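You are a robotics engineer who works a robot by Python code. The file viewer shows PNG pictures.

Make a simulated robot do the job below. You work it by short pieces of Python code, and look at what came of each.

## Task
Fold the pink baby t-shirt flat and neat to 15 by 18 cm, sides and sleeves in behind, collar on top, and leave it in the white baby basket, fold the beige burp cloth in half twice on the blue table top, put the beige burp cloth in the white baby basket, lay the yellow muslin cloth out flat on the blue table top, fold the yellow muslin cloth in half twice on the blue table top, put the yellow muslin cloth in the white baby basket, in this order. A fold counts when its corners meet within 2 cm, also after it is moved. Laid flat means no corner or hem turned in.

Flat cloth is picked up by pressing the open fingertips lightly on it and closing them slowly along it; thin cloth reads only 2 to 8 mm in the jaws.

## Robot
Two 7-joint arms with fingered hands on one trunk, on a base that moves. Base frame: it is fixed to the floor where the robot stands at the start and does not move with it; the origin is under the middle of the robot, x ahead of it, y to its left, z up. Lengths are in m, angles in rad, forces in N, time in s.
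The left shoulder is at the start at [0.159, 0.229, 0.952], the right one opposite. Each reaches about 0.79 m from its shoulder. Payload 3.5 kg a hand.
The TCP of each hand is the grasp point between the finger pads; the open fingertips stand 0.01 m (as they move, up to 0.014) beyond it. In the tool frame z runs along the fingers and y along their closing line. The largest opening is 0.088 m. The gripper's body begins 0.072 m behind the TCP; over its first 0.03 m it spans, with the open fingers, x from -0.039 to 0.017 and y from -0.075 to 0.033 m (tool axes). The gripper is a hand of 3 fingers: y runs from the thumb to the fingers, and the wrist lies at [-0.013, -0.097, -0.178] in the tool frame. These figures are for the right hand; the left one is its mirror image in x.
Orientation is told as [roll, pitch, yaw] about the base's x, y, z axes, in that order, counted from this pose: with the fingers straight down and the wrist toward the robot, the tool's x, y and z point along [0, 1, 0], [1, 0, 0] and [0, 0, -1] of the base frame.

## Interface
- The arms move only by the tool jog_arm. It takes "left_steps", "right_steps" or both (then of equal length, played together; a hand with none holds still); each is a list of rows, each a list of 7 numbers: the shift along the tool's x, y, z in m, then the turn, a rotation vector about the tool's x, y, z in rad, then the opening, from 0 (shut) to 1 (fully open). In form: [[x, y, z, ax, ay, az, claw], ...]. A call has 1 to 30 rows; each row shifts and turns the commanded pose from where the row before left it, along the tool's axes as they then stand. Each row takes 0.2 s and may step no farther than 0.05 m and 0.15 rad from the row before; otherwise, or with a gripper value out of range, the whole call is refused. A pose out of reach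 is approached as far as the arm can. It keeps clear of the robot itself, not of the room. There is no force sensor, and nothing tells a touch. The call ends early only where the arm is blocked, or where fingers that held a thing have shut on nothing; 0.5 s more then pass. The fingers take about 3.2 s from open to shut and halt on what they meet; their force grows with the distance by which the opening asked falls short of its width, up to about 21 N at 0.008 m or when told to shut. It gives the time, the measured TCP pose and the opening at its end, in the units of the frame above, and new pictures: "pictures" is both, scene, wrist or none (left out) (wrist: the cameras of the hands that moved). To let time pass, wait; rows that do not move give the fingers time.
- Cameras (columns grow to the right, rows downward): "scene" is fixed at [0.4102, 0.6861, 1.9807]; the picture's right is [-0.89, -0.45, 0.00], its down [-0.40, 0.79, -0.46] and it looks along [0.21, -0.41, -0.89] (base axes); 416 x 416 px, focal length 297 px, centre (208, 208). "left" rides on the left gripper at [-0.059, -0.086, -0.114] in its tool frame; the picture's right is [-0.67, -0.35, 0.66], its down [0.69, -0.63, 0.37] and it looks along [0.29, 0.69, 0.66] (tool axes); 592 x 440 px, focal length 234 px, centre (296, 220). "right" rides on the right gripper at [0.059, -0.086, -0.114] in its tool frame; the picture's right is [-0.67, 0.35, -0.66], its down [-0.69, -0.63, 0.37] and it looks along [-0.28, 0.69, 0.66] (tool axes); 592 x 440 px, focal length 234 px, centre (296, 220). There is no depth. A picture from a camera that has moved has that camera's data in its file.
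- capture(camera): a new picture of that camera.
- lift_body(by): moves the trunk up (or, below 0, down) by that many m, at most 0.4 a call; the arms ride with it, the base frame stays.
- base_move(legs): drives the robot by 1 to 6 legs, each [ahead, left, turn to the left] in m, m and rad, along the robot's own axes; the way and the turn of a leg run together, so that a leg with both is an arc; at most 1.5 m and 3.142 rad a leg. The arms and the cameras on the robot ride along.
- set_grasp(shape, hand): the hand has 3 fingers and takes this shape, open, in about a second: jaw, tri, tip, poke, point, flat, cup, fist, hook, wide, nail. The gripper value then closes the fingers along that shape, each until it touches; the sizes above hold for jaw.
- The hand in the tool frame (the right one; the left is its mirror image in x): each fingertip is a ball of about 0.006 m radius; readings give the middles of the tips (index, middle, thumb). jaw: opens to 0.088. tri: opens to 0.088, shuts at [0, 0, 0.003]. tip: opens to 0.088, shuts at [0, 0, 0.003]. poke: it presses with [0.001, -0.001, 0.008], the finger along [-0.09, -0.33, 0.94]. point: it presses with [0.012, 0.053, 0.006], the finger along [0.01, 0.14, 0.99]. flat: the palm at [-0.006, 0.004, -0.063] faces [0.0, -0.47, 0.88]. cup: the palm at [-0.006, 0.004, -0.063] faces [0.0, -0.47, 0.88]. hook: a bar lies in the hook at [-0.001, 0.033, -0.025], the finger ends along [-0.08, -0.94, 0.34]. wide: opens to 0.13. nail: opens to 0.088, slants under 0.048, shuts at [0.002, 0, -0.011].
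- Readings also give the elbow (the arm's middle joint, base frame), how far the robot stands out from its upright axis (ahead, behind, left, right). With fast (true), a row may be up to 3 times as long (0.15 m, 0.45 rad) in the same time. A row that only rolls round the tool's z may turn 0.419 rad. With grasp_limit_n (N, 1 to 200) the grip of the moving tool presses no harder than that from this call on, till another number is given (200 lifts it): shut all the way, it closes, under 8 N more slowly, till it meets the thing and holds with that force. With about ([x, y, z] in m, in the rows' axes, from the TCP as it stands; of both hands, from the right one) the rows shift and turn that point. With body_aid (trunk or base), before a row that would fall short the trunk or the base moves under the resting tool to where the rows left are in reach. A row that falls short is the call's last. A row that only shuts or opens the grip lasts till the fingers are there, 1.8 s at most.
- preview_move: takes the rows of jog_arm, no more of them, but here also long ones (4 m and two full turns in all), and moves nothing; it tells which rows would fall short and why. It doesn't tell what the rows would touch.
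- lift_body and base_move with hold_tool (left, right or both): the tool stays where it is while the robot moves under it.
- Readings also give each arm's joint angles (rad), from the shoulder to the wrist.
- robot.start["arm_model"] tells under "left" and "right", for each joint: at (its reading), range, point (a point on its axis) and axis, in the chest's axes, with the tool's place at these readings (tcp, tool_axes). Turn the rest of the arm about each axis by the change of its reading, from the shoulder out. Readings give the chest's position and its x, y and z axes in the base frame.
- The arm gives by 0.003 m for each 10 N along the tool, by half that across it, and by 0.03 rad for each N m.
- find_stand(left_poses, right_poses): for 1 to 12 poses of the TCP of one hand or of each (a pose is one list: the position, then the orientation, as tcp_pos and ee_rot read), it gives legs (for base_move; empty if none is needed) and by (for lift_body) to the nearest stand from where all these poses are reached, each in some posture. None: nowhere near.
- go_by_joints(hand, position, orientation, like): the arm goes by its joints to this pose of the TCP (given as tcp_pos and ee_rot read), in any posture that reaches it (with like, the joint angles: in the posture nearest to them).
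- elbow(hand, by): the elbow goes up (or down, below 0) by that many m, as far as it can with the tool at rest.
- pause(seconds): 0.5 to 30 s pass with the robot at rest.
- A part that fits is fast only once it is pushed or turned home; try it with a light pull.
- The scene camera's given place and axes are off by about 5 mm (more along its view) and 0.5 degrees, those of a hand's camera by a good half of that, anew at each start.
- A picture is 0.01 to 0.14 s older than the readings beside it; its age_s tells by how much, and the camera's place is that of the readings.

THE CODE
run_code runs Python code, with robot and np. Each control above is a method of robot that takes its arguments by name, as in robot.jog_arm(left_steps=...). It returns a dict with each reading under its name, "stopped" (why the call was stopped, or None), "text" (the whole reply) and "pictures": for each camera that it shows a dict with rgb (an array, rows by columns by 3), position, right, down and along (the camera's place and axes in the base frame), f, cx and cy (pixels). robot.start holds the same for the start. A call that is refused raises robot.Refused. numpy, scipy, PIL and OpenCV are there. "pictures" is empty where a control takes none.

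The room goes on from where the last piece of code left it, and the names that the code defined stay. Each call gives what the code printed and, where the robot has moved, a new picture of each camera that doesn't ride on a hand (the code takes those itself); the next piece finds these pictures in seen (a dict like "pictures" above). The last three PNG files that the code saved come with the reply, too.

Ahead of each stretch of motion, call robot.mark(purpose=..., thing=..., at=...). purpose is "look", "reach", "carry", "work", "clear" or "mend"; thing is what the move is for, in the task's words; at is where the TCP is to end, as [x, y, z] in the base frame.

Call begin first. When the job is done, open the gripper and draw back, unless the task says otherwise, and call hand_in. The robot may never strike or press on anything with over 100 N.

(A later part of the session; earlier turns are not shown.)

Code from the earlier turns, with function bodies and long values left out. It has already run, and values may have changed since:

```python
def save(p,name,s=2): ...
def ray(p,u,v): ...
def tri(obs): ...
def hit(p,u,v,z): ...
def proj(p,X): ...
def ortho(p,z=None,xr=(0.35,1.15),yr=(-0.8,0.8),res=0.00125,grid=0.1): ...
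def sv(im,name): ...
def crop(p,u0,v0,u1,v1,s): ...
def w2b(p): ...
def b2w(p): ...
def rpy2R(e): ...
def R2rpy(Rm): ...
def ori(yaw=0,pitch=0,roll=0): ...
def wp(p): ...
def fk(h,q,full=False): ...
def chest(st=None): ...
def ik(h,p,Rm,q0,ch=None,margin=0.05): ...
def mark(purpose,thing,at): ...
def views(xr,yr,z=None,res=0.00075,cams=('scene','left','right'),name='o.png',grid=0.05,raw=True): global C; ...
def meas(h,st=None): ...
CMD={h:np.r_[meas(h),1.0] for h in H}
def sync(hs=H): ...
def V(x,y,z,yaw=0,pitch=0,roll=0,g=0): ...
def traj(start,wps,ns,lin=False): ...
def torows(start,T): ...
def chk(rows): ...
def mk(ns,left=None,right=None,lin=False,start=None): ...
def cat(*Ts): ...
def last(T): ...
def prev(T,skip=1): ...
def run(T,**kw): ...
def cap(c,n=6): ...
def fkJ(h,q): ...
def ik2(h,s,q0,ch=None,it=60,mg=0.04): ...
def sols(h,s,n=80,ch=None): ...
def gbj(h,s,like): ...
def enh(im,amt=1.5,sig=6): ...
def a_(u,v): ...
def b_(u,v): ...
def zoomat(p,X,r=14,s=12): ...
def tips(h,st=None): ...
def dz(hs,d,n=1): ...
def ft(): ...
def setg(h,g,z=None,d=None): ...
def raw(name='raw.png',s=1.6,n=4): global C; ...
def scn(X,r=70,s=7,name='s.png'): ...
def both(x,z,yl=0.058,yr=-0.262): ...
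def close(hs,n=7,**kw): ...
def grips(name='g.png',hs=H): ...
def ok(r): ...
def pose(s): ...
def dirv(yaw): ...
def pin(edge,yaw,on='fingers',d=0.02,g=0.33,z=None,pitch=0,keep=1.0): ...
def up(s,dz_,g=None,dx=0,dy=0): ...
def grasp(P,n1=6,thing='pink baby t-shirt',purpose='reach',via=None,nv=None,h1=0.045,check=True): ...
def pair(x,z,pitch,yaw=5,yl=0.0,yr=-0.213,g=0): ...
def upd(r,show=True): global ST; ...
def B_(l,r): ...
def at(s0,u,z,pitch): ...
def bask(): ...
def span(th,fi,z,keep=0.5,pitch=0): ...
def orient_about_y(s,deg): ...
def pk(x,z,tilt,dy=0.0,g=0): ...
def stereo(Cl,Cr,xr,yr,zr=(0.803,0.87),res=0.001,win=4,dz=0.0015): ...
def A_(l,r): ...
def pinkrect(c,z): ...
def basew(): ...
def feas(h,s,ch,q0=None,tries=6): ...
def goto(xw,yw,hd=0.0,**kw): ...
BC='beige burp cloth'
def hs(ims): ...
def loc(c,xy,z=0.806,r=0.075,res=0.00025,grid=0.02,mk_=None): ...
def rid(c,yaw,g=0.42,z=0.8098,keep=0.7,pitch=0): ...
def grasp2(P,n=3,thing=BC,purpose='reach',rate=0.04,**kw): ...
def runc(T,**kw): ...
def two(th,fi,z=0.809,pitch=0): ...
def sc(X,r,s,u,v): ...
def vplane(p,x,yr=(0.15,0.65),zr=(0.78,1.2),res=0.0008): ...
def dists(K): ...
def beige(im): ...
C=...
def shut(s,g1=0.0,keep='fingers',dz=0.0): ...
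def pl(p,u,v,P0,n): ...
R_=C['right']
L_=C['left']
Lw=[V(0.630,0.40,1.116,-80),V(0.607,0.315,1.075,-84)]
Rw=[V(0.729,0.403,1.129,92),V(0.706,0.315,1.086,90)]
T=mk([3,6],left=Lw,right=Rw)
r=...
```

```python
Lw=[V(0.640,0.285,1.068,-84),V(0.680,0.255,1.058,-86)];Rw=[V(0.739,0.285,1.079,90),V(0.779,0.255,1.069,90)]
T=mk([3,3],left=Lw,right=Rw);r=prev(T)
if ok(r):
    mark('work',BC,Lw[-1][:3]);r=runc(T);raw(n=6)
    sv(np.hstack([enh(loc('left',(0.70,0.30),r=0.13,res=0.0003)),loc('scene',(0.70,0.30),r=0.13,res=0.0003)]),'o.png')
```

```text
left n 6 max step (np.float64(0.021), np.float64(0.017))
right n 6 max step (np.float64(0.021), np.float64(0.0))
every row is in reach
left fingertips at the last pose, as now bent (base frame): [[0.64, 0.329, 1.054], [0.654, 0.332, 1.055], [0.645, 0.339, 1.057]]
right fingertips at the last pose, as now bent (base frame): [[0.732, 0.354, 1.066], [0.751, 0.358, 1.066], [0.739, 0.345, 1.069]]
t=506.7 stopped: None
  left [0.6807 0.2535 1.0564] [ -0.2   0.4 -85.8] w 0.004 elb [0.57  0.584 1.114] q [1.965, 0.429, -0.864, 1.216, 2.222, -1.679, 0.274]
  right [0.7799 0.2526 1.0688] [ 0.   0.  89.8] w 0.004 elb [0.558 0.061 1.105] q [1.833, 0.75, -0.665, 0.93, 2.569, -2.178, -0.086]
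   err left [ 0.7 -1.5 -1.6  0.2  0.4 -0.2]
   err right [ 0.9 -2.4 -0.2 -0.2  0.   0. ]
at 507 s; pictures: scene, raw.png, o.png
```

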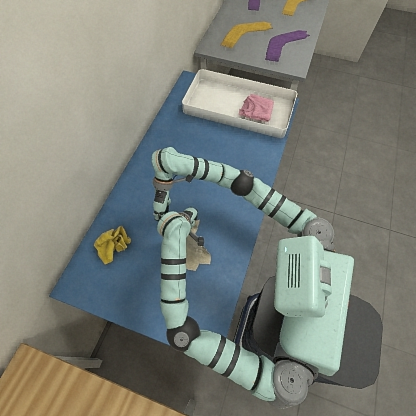

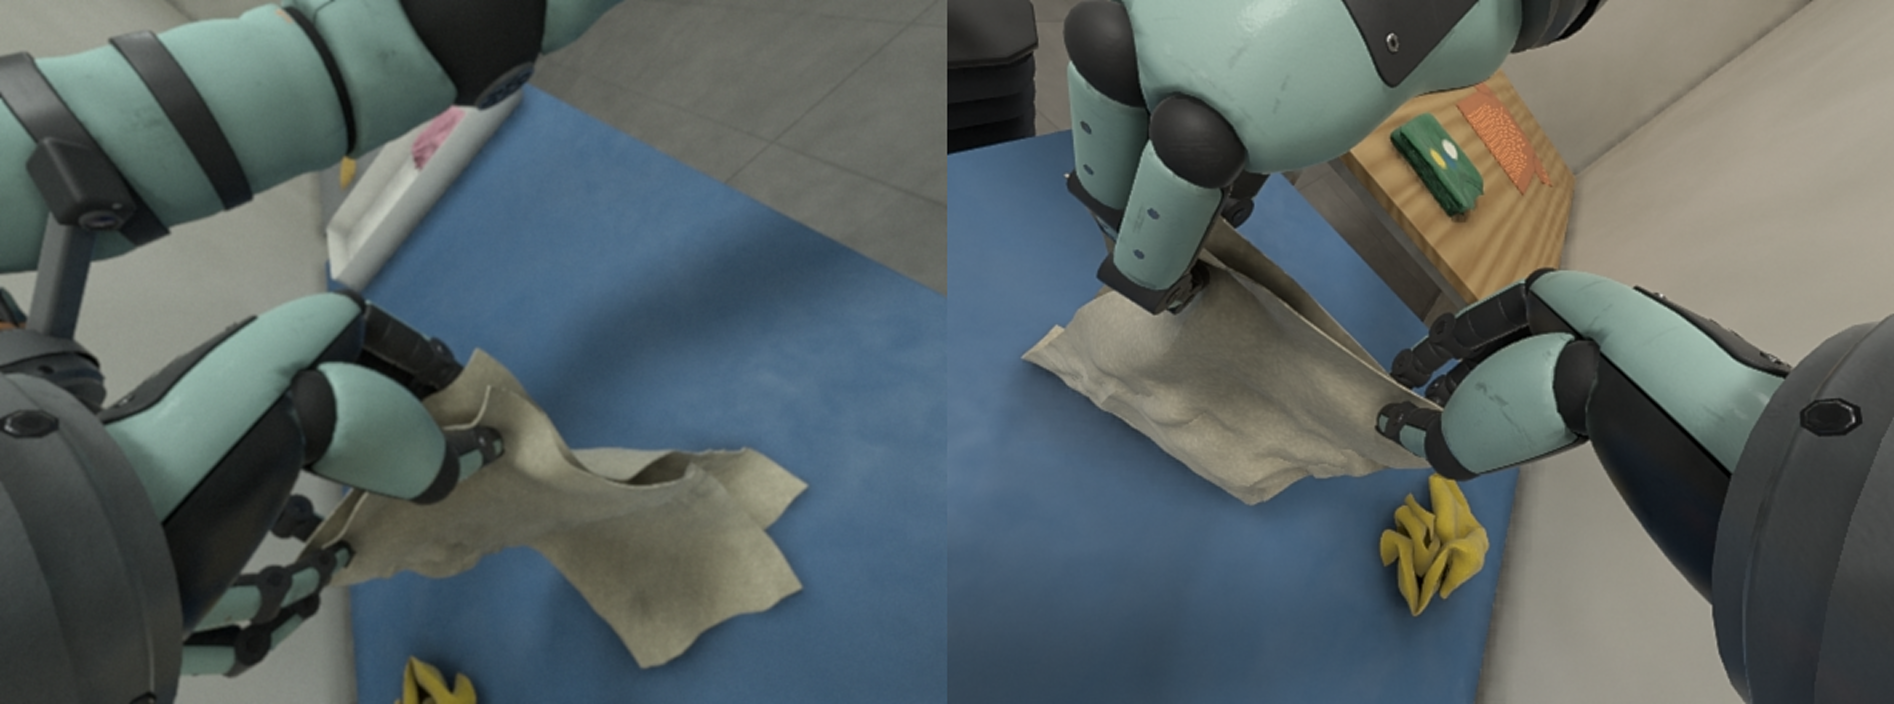

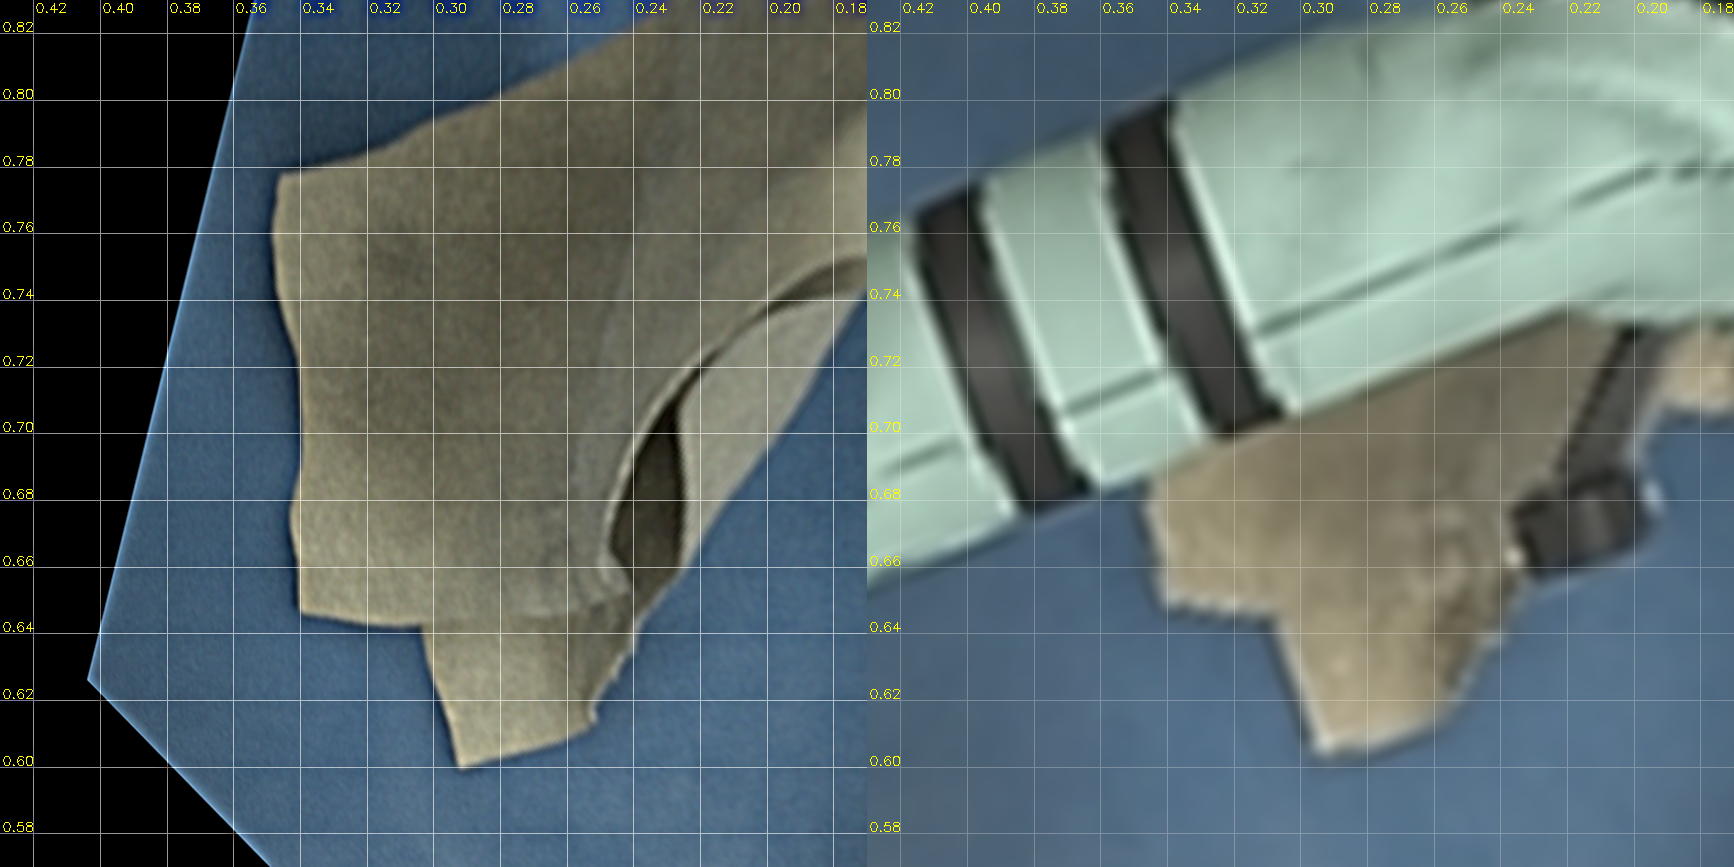

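```python
Lw=[V(0.680,0.20,1.005,-88),V(0.680,0.140,0.945,-90)];Rw=[V(0.779,0.20,1.014,90),V(0.779,0.140,0.952,90)]
T=mk([4,4],left=Lw,right=Rw);r=prev(T)
if ok(r):
    mark('work',BC,Lw[-1][:3]);r=runc(T);raw(n=6)
    sv(np.hstack([enh(loc('left',(0.70,0.25),r=0.13,res=0.0003)),loc('scene',(0.70,0.25),r=0.13,res=0.0003)]),'o.png')
```

```text
left n 8 max step (np.float64(0.028), np.float64(0.011))
right n 8 max step (np.float64(0.028), np.float64(0.0))
every row is in reach
left fingertips at the last pose, as now bent (base frame): [[0.654, 0.216, 0.941], [0.668, 0.217, 0.942], [0.659, 0.225, 0.944]]
right fingertips at the last pose, as now bent (base frame): [[0.746, 0.24, 0.949], [0.765, 0.243, 0.949], [0.753, 0.231, 0.952]]
t=508.7 stopped: None
  left [0.6813 0.139  0.9433] [ -0.3   0.2 -89.8] w 0.004 elb [0.546 0.479 1.062] q [1.911, 0.031, -0.904, 0.813, 1.984, -1.466, -0.024]
  right [0.7797 0.1372 0.9511] [ 0.   0.  89.8] w 0.004 elb [ 0.526 -0.017  1.028] q [1.47, 0.929, -0.552, 1.084, 2.513, -2.126, -0.337]
   err left [ 1.3 -1.  -1.7  0.2  0.2 -0.3]
   err right [ 0.7 -2.8 -0.9 -0.2  0.   0. ]
at 509 s; pictures: scene, raw.png, o.png
```

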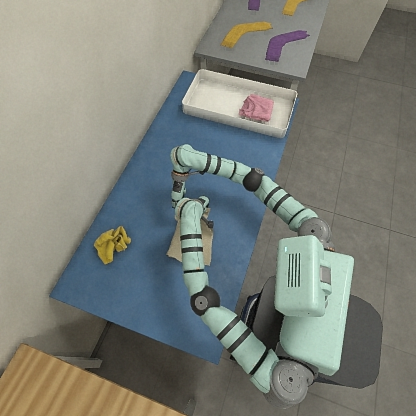

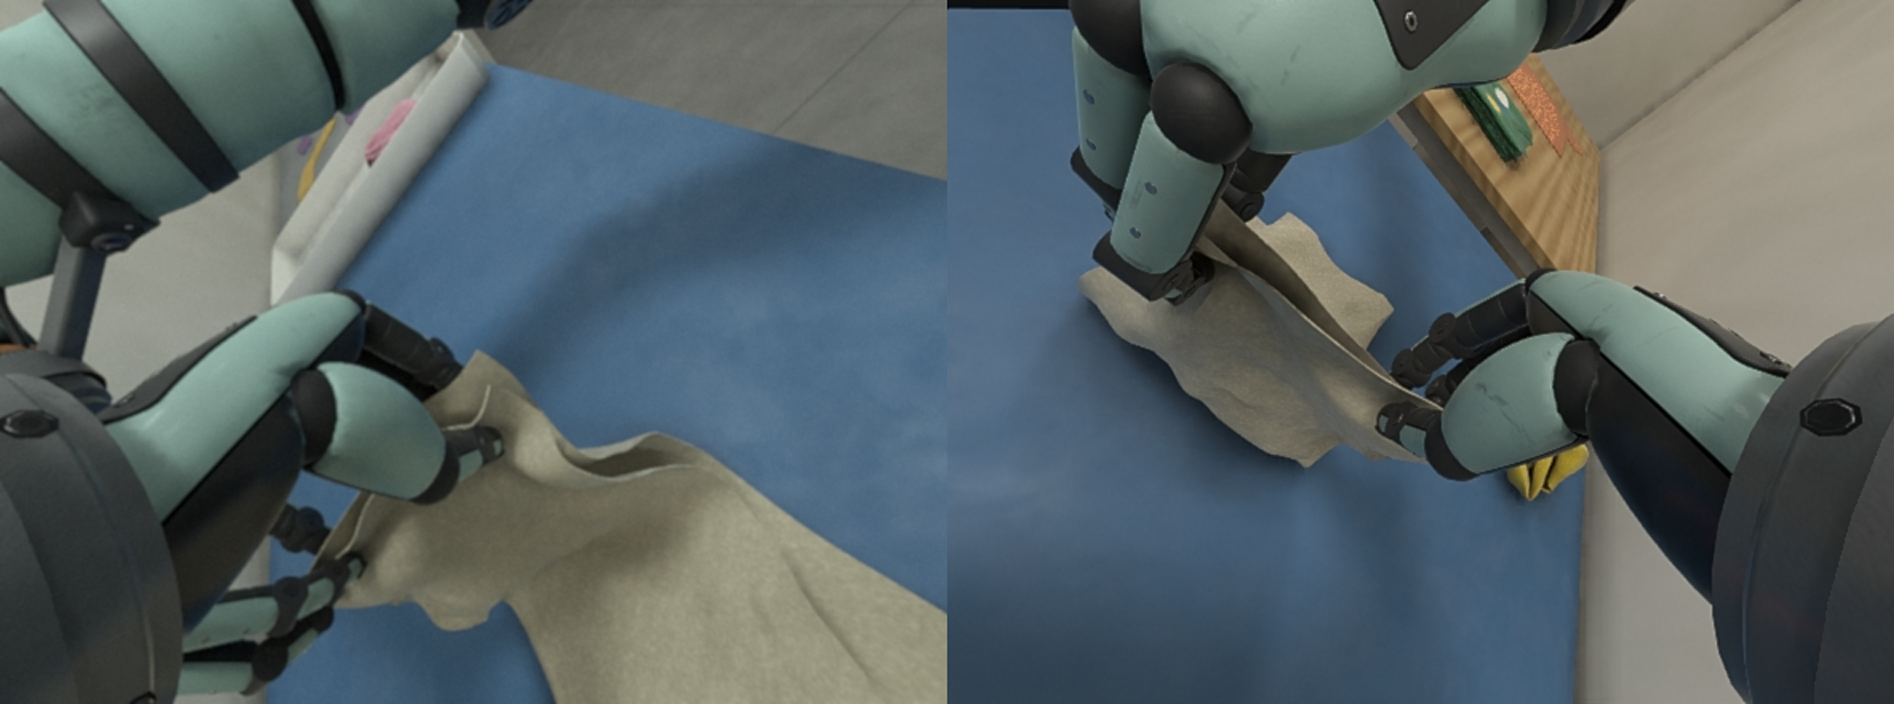

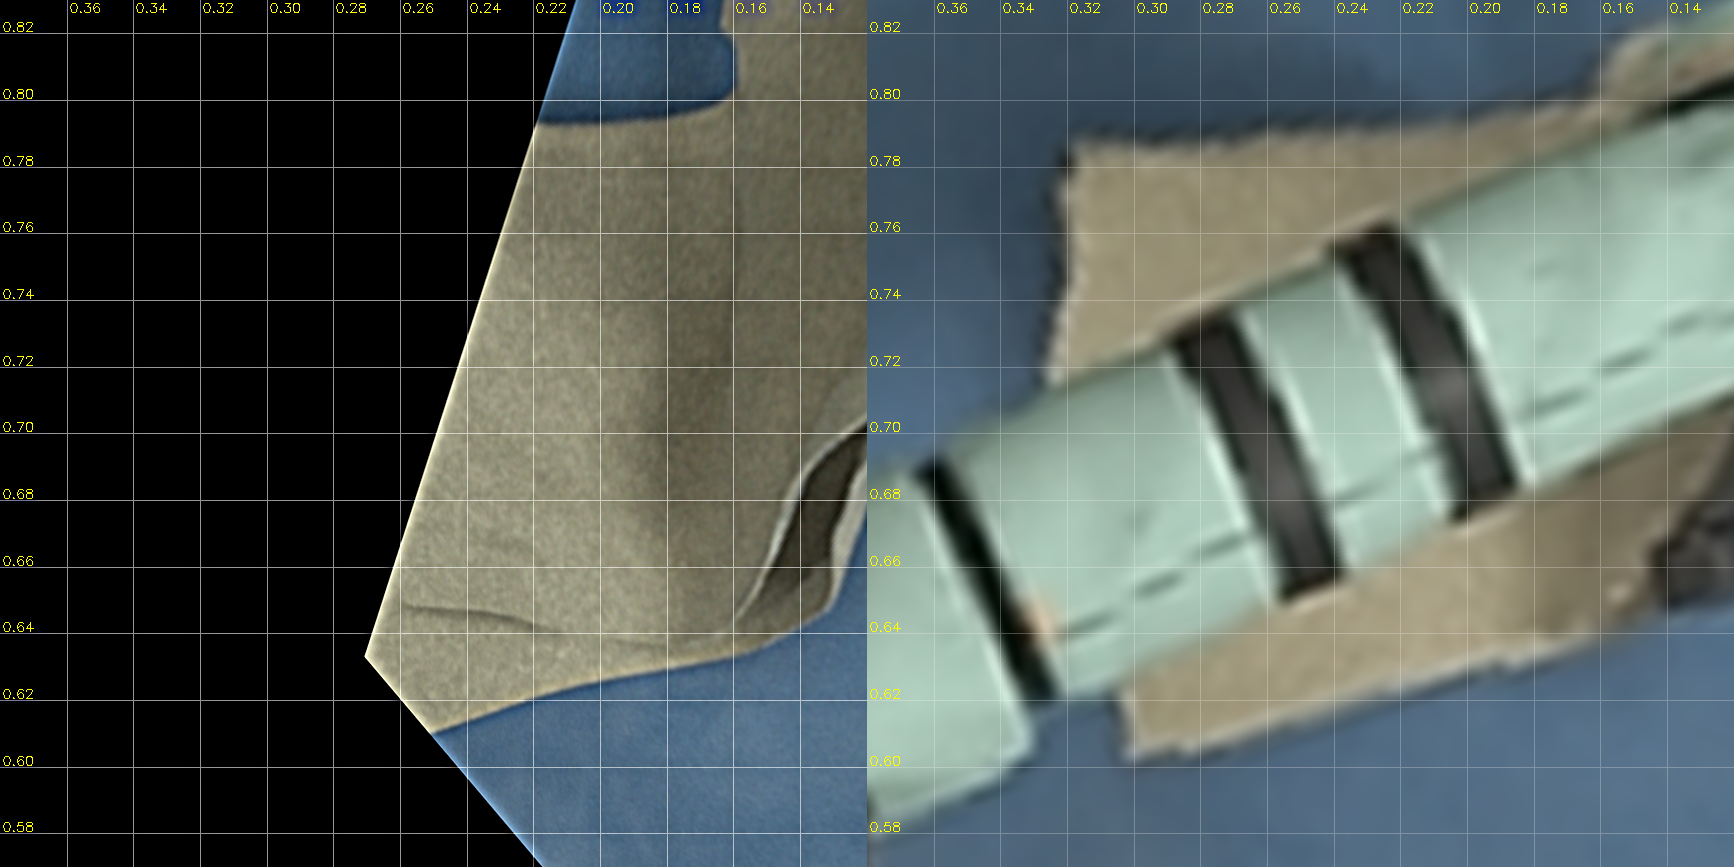

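```python
sv(enh(loc('right',(0.70,0.27),r=0.13,res=0.0003)),'o0.png')
a=V(0.680,0.142,0.947,-90,0,0,0.3);b=V(0.676,0.150,0.985,-85,0,0,0.45);c_=V(0.670,0.23,0.975,-55,0,0,0.55);d_=V(0.672,0.305,0.90,-12,0,0,0.6)
T=mk([3,2,5,6],left=[a,b,c_,d_]);r=prev(T)
if ok(r):
    mark('mend',BC,d_[:3]);r=runc(T);raw(n=6)
    sv(np.hstack([enh(loc(c,(0.69,0.27),r=0.12,res=0.0003)) for c in ('left','right')]),'o.png')
```

```text
left n 16 max step (np.float64(0.024), np.float64(0.165))
every row is in reach
left fingertips at the last pose, as now bent (base frame): [[0.635, 0.379, 0.896], [0.637, 0.393, 0.897], [0.627, 0.387, 0.899]]
Traceback (most recent call last):
  File "code182", line 6, in <module>
    mark('mend',BC,d_[:3]);r=runc(T);raw(n=6)
                             ~~~~^^^
  File "code101", line 4, in runc
    r=run(T,**kw)
  File "code7", line 40, in run
    assert c[0]<=0.0495*f and c[1]<=0.1495*f,(h,c)
           ^^^^^^^^^^^^^^^^^^^^^^^^^^^^^^^^^
AssertionError: ('left', (np.float64(0.024), np.float64(0.165)))
at 509 s; pictures: scene, o0.png
```

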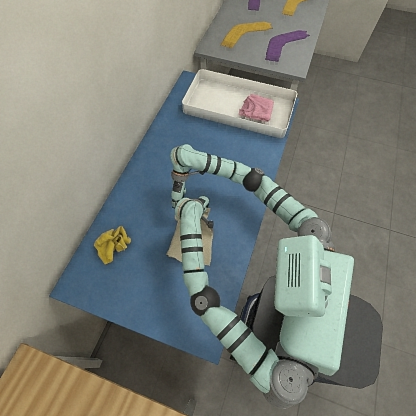

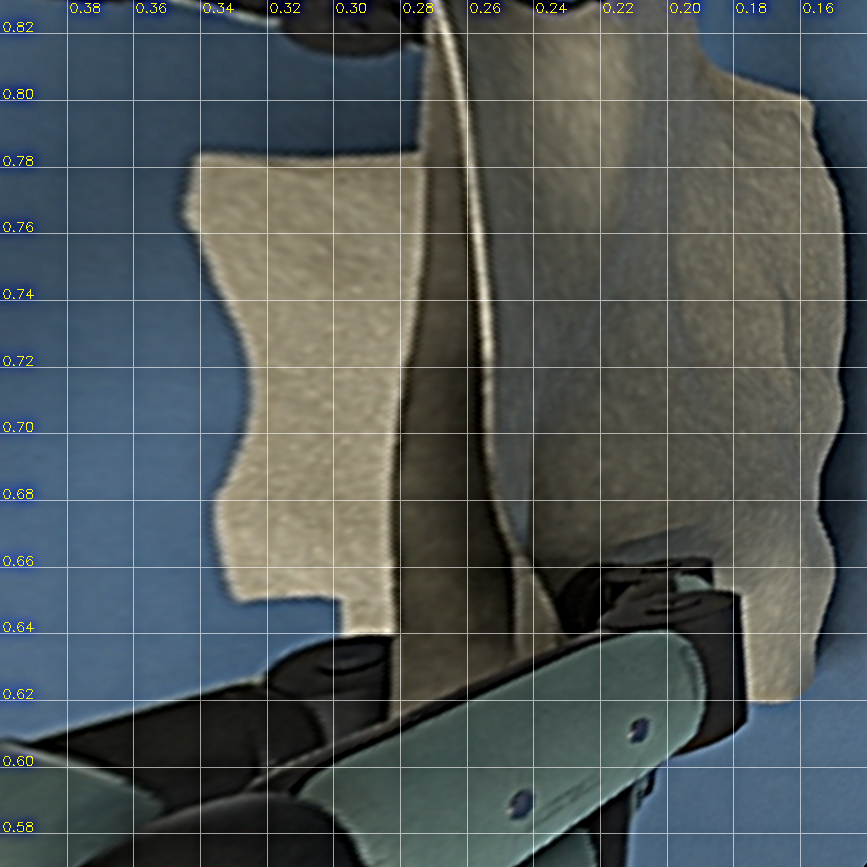

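```python
T=mk([3,2,5,8],left=[a,b,c_,d_]);r=prev(T)
if ok(r):
    mark('mend',BC,d_[:3]);r=runc(T);raw(n=6)
    sv(np.hstack([enh(loc(c,(0.69,0.27),r=0.12,res=0.0003)) for c in ('left','right')]),'o.png')
```

```text
left n 18 max step (np.float64(0.02), np.float64(0.125))
every row is in reach
left fingertips at the last pose, as now bent (base frame): [[0.635, 0.38, 0.896], [0.636, 0.394, 0.897], [0.627, 0.387, 0.899]]
t=513.3 stopped: None
  left [0.6729 0.3043 0.8987] [  0.1   0.1 -12.1] w 0.0504 elb [0.571 0.624 1.112] q [1.965, 0.571, -1.407, 1.813, 1.574, -1.667, 2.047]
  right [0.7799 0.1378 0.9515] [-0.1  0.  89.8] w 0.004 elb [ 0.526 -0.017  1.029] q [1.466, 0.927, -0.55, 1.08, 2.51, -2.124, -0.342]
   err left [ 0.9 -0.7 -1.3 -0.1  0.1  0.1]
at 513 s; pictures: scene, raw.png, o.png
```

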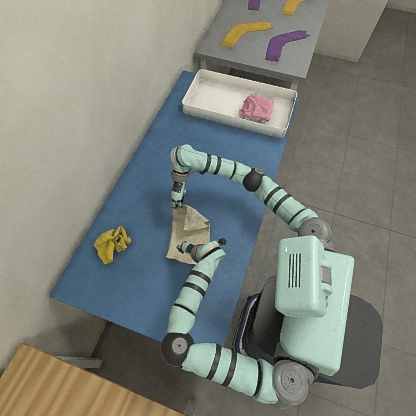

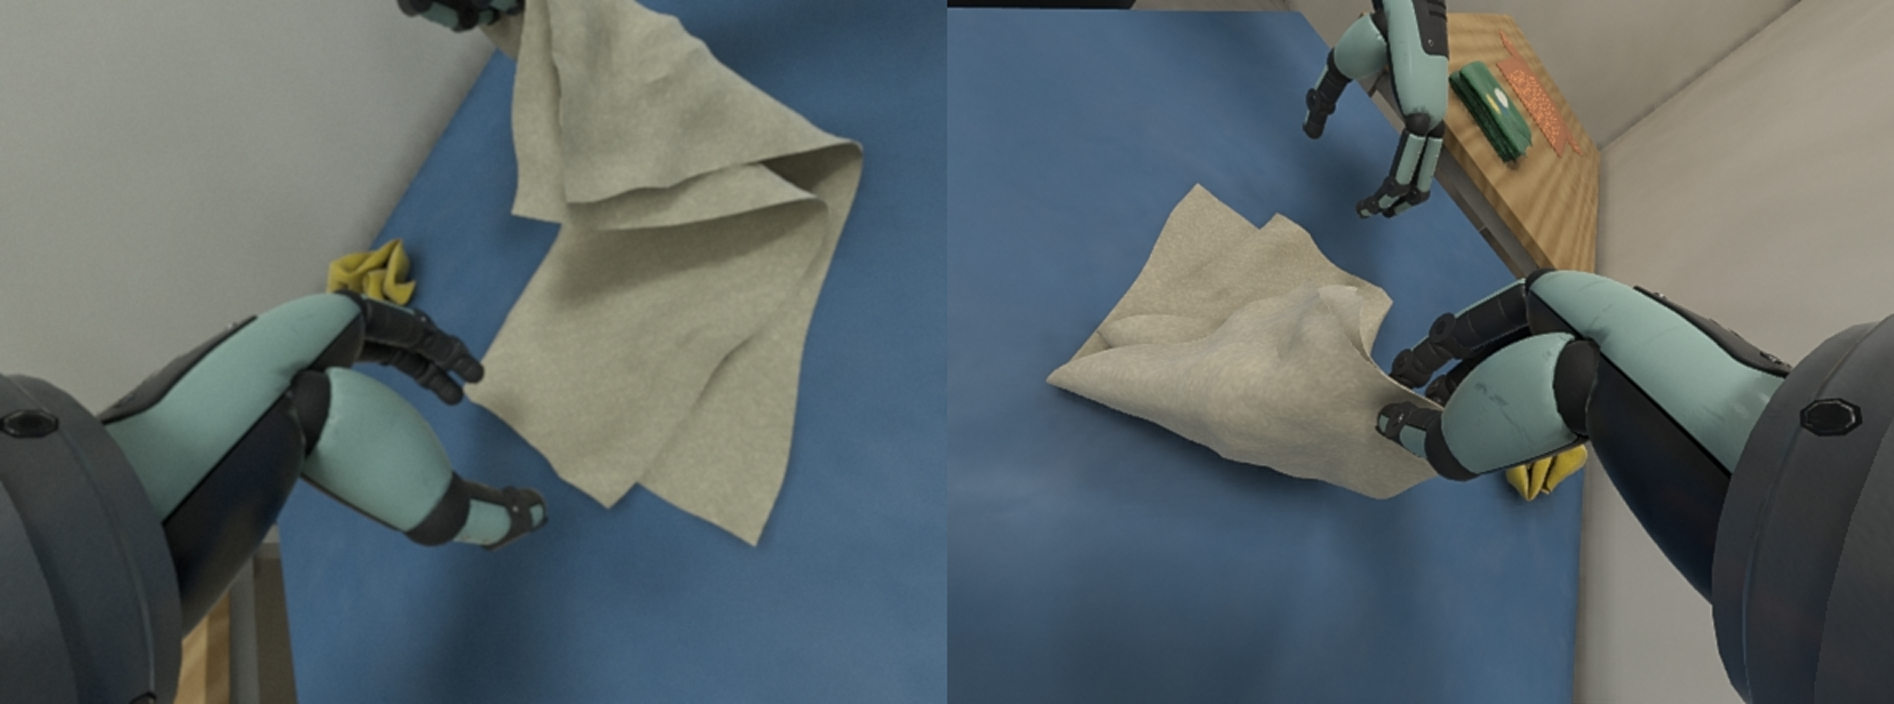

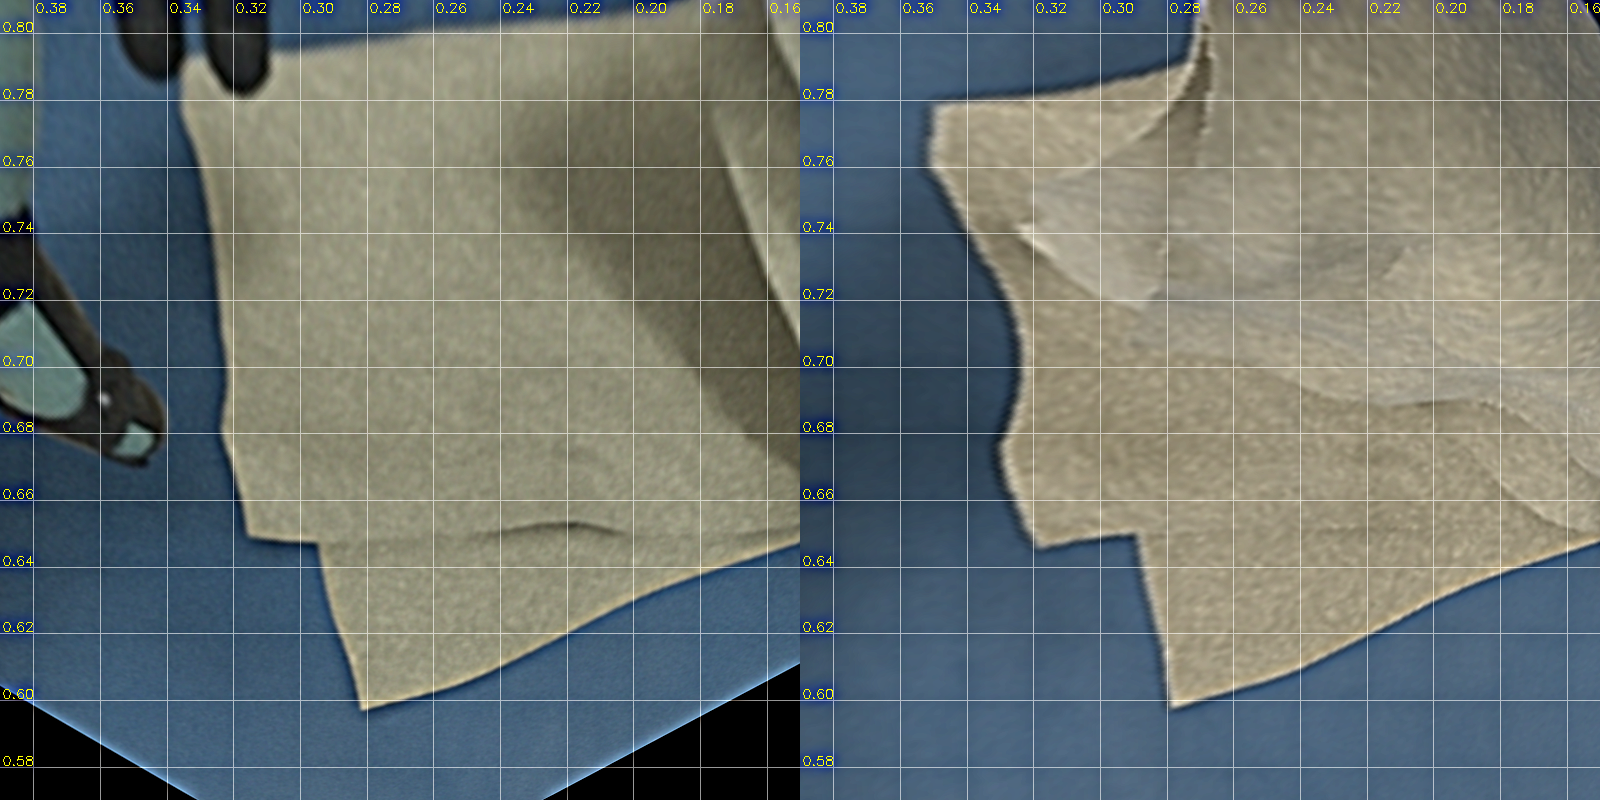

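```python
L0_=two((0.6725,0.3355),(0.6745,0.2885),z=0.8125,pitch=-2);print(L0_)
a=up(L0_,0.035);a[3]=-80
T=mk([10,3],left=[a,L0_]);r=prev(T)
if ok(r):
    mark('mend',BC,L0_[:3]);r=runc(T);ft();raw(n=6)
    sv(np.hstack([enh(loc(c,(0.67,0.30),r=0.08,res=0.0002)) for c in ('left','right')]),'o.png')
    sv(enh(crop(C['left'],240,190,400,350,6),1.0,10),'c.png')
```

```text
[  0.6735   0.312    0.8125 -87.5634  -2.       0.       0.3982]
left n 13 max step (np.float64(0.015), np.float64(0.164))
every row is in reach
left fingertips at the last pose, as now bent (base frame): [[0.63, 0.36, 0.809], [0.645, 0.362, 0.809], [0.625, 0.424, 0.808]]
Traceback (most recent call last):
  File "code184", line 6, in <module>
    mark('mend',BC,L0_[:3]);r=runc(T);ft();raw(n=6)
                              ~~~~^^^
  File "code101", line 4, in runc
    r=run(T,**kw)
  File "code7", line 40, in run
    assert c[0]<=0.0495*f and c[1]<=0.1495*f,(h,c)
           ^^^^^^^^^^^^^^^^^^^^^^^^^^^^^^^^^
AssertionError: ('left', (np.float64(0.015), np.float64(0.164)))
at 513 s; pictures: scene
```

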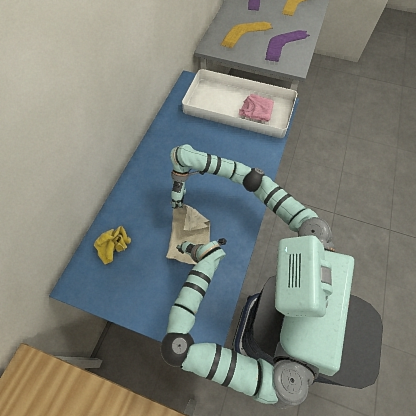

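```python
def mka(ns,left=None,right=None,lin=False,start=None,mr=0.147,mt=0.048):
    ns=list(ns);st=start or CMD
    for k in range(40):
        T=mk(ns,left=left,right=right,lin=lin,start=st);bad=None
        for h in T:
            R=np.array(torows(st[h],T[h]));m=np.maximum(np.linalg.norm(R[:,:3],axis=1)/mt,np.linalg.norm(R[:,3:6],axis=1)/mr)
            if m.max()>1: bad=int(m.argmax())
        if bad is None: return T
        ns[int(np.searchsorted(np.cumsum(ns),bad,side='right'))]+=1
    return T
T=mka([10,3],left=[a,L0_]);r=prev(T)
if ok(r):
    mark('mend',BC,L0_[:3]);r=runc(T);ft();raw(n=6)
    sv(np.hstack([enh(loc(c,(0.67,0.30),r=0.08,res=0.0002)) for c in ('left','right')]),'o.png')
    sv(enh(crop(C['left'],240,190,400,350,6),1.0,10),'c.png')
```

```text
left n 15 max step (np.float64(0.015), np.float64(0.136))
every row is in reach
left fingertips at the last pose, as now bent (base frame): [[0.63, 0.36, 0.809], [0.645, 0.362, 0.809], [0.625, 0.424, 0.808]]
t=516.7 stopped: None
  left [0.6741 0.3109 0.8112] [  0.2  -1.9 -87.7] w 0.0355 elb [0.56  0.677 0.987] q [1.511, 0.614, -1.154, 1.576, 1.861, -1.112, -0.045]
  right [0.7801 0.1379 0.9518] [-0.1  0.  89.8] w 0.004 elb [ 0.526 -0.017  1.029] q [1.466, 0.927, -0.55, 1.08, 2.51, -2.124, -0.342]
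   err left [ 0.6 -1.1 -1.3 -0.1  0.1  0.2]
   left [-0.005   0.0242  0.0039  0.0091  0.024   0.0029 -0.0006 -0.0249  0.0023] tipz [0.8081 0.8091 0.8081]
   right [ 0.0103  0.0064  0.003  -0.0086  0.0081  0.0028  0.0038 -0.003   0.    ] tipz [0.9488 0.949  0.9518]
at 517 s; pictures: scene, raw.png, o.png, c.png
```

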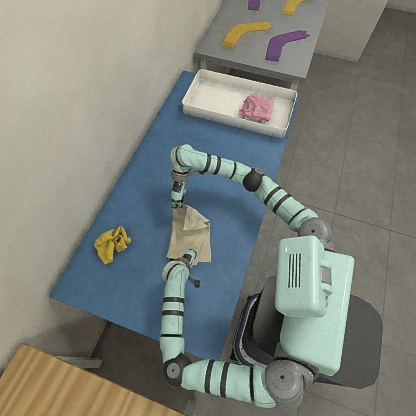

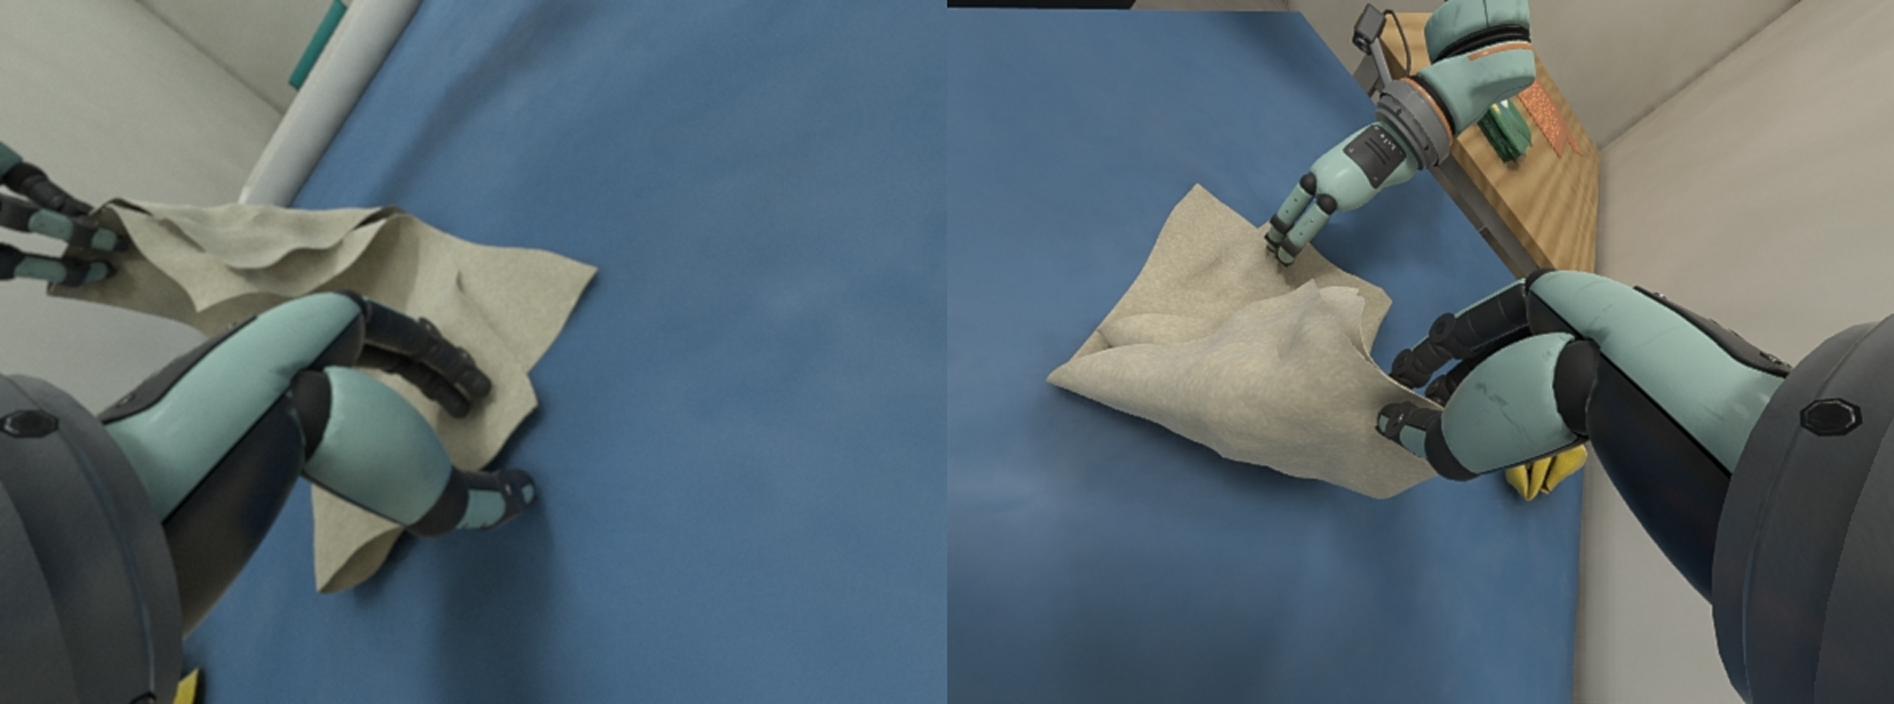

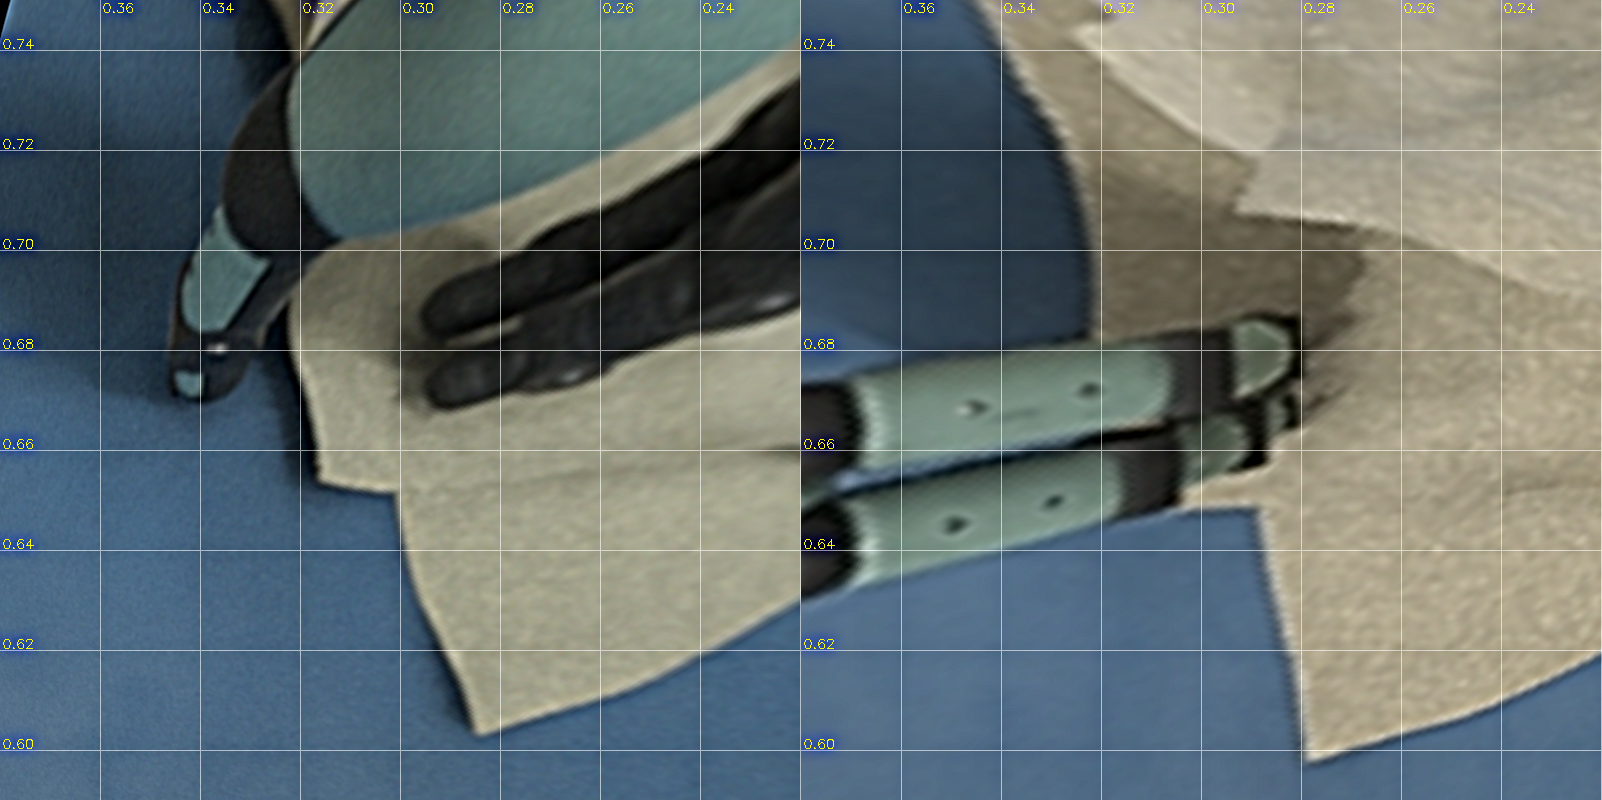

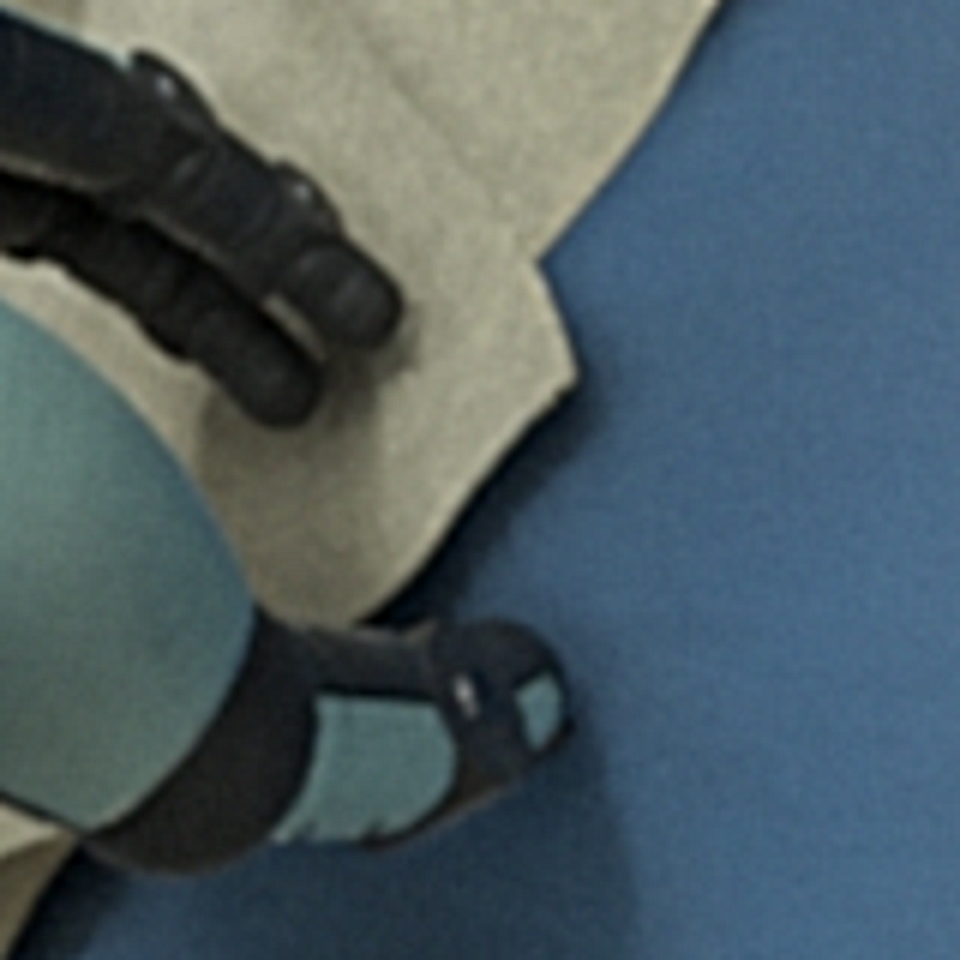

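```python
L1_=shut(L0_,0.0,keep='fingers');L1_[4]=-4;print(L1_)
T=cat(mk([9],left=[L1_],lin=True),{'left':np.array([L1_])});r=runc(T);ft();raw(n=6)
sv(enh(crop(C['left'],240,190,400,350,6),1.0,10),'c.png')
```

```text
[  0.6742   0.2945   0.8125 -87.5634  -4.       0.       0.    ]
t=519.3 stopped: None
  left [0.675  0.2944 0.8114] [  0.   -3.7 -87.6] w 0.0055 elb [0.561 0.666 0.982] q [1.506, 0.574, -1.143, 1.543, 1.848, -1.086, -0.059]
  right [0.7802 0.1378 0.9517] [-0.1  0.  89.8] w 0.004 elb [ 0.526 -0.017  1.029] q [1.466, 0.927, -0.55, 1.079, 2.51, -2.124, -0.342]
   err left [ 0.8 -0.1 -1.1  0.   0.3  0. ]
   left [-0.0065  0.0054  0.0023  0.0094  0.0055  0.0023 -0.0002  0.0014 -0.0017] tipz [0.8095 0.8095 0.8132]
   right [ 0.0103  0.0064  0.003  -0.0086  0.0081  0.0028  0.0038 -0.003   0.    ] tipz [0.9487 0.9489 0.9517]
at 520 s; pictures: scene, raw.png, c.png
```

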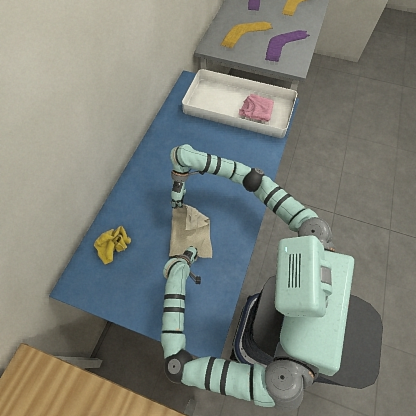

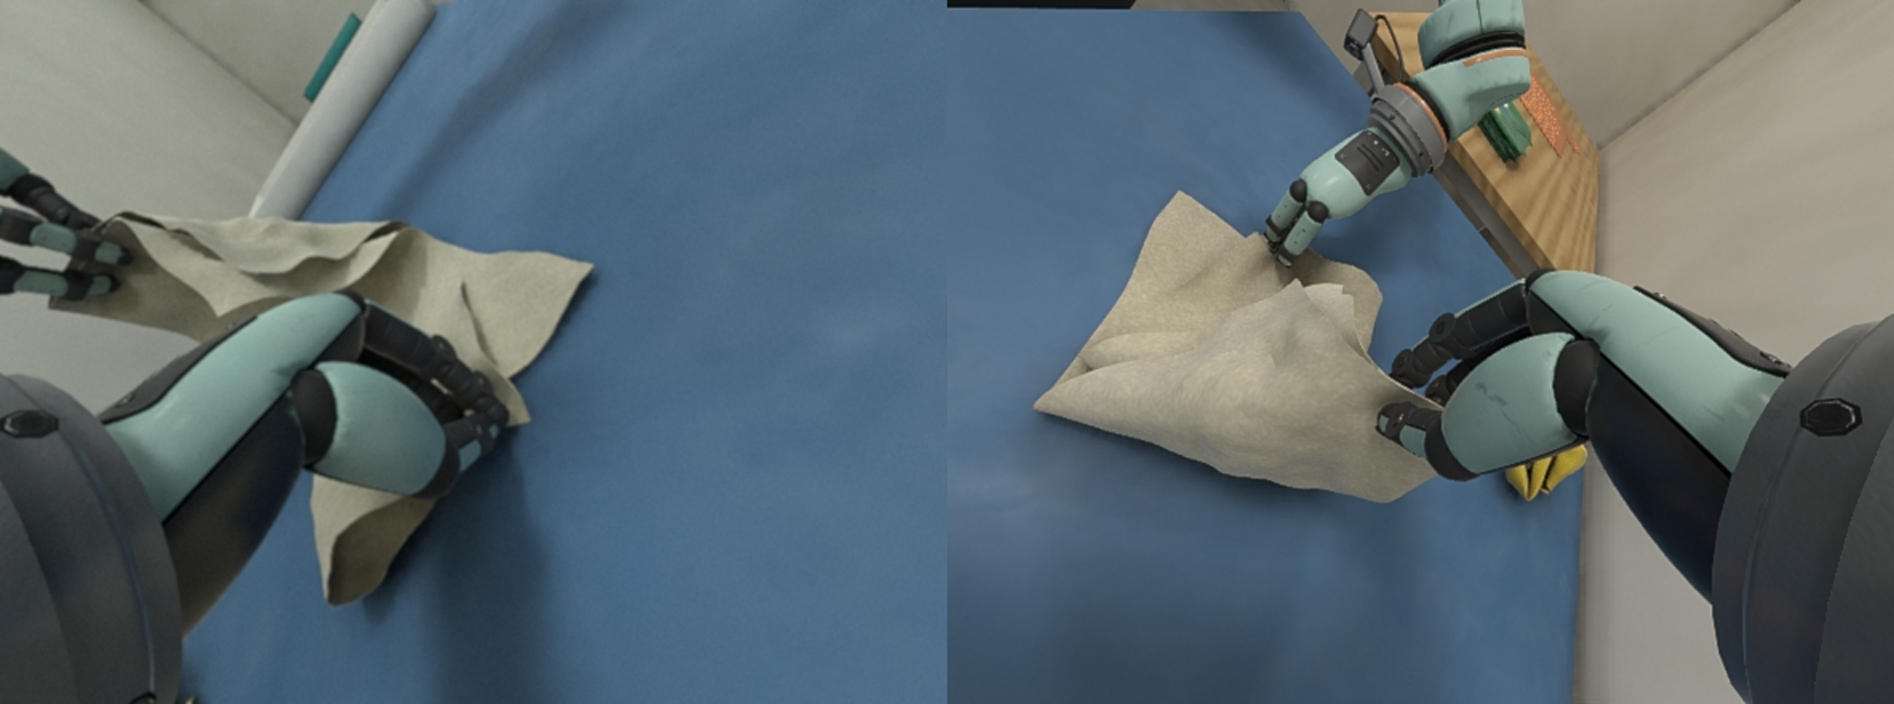

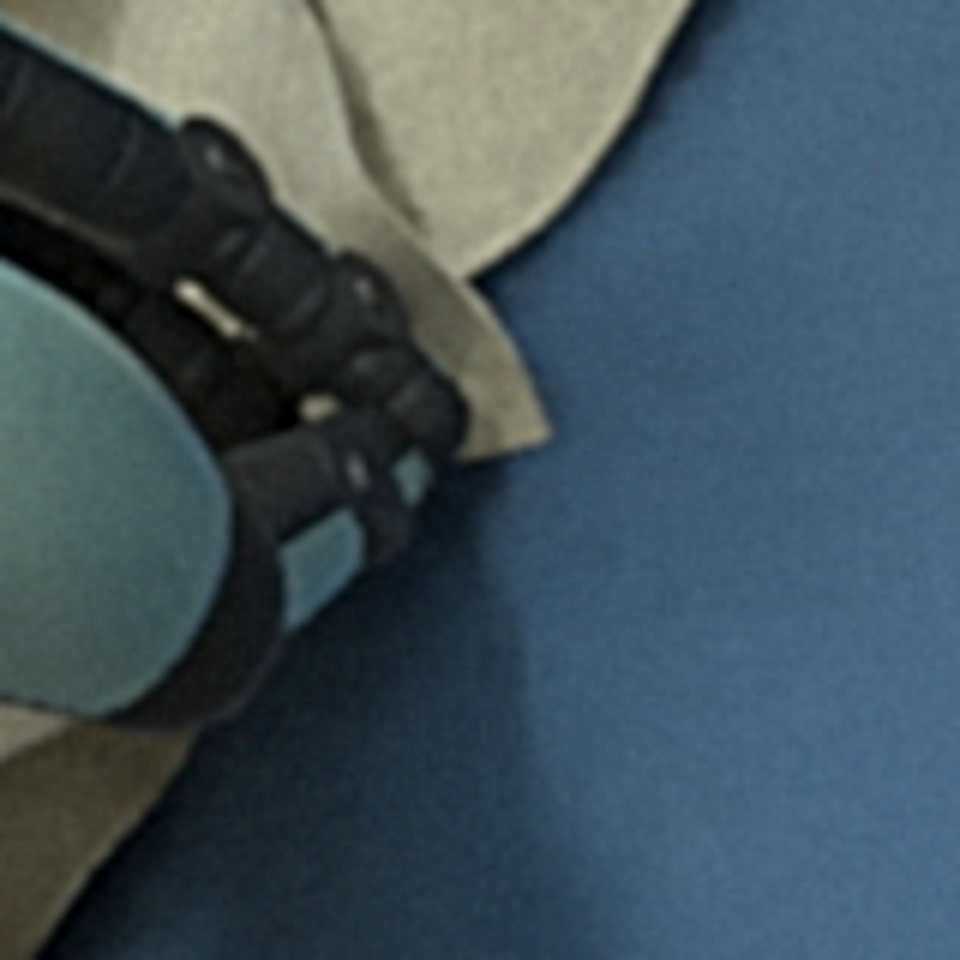

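```python
sv(np.hstack([enh(loc(c,(0.68,0.27),r=0.1,res=0.00025)) for c in ('left','right')]),'o.png')
sv(enh(crop(C['right'],130,100,290,220,8),1.0,10),'c.png')
```

```text
at 520 s; pictures: o.png, c.png
```

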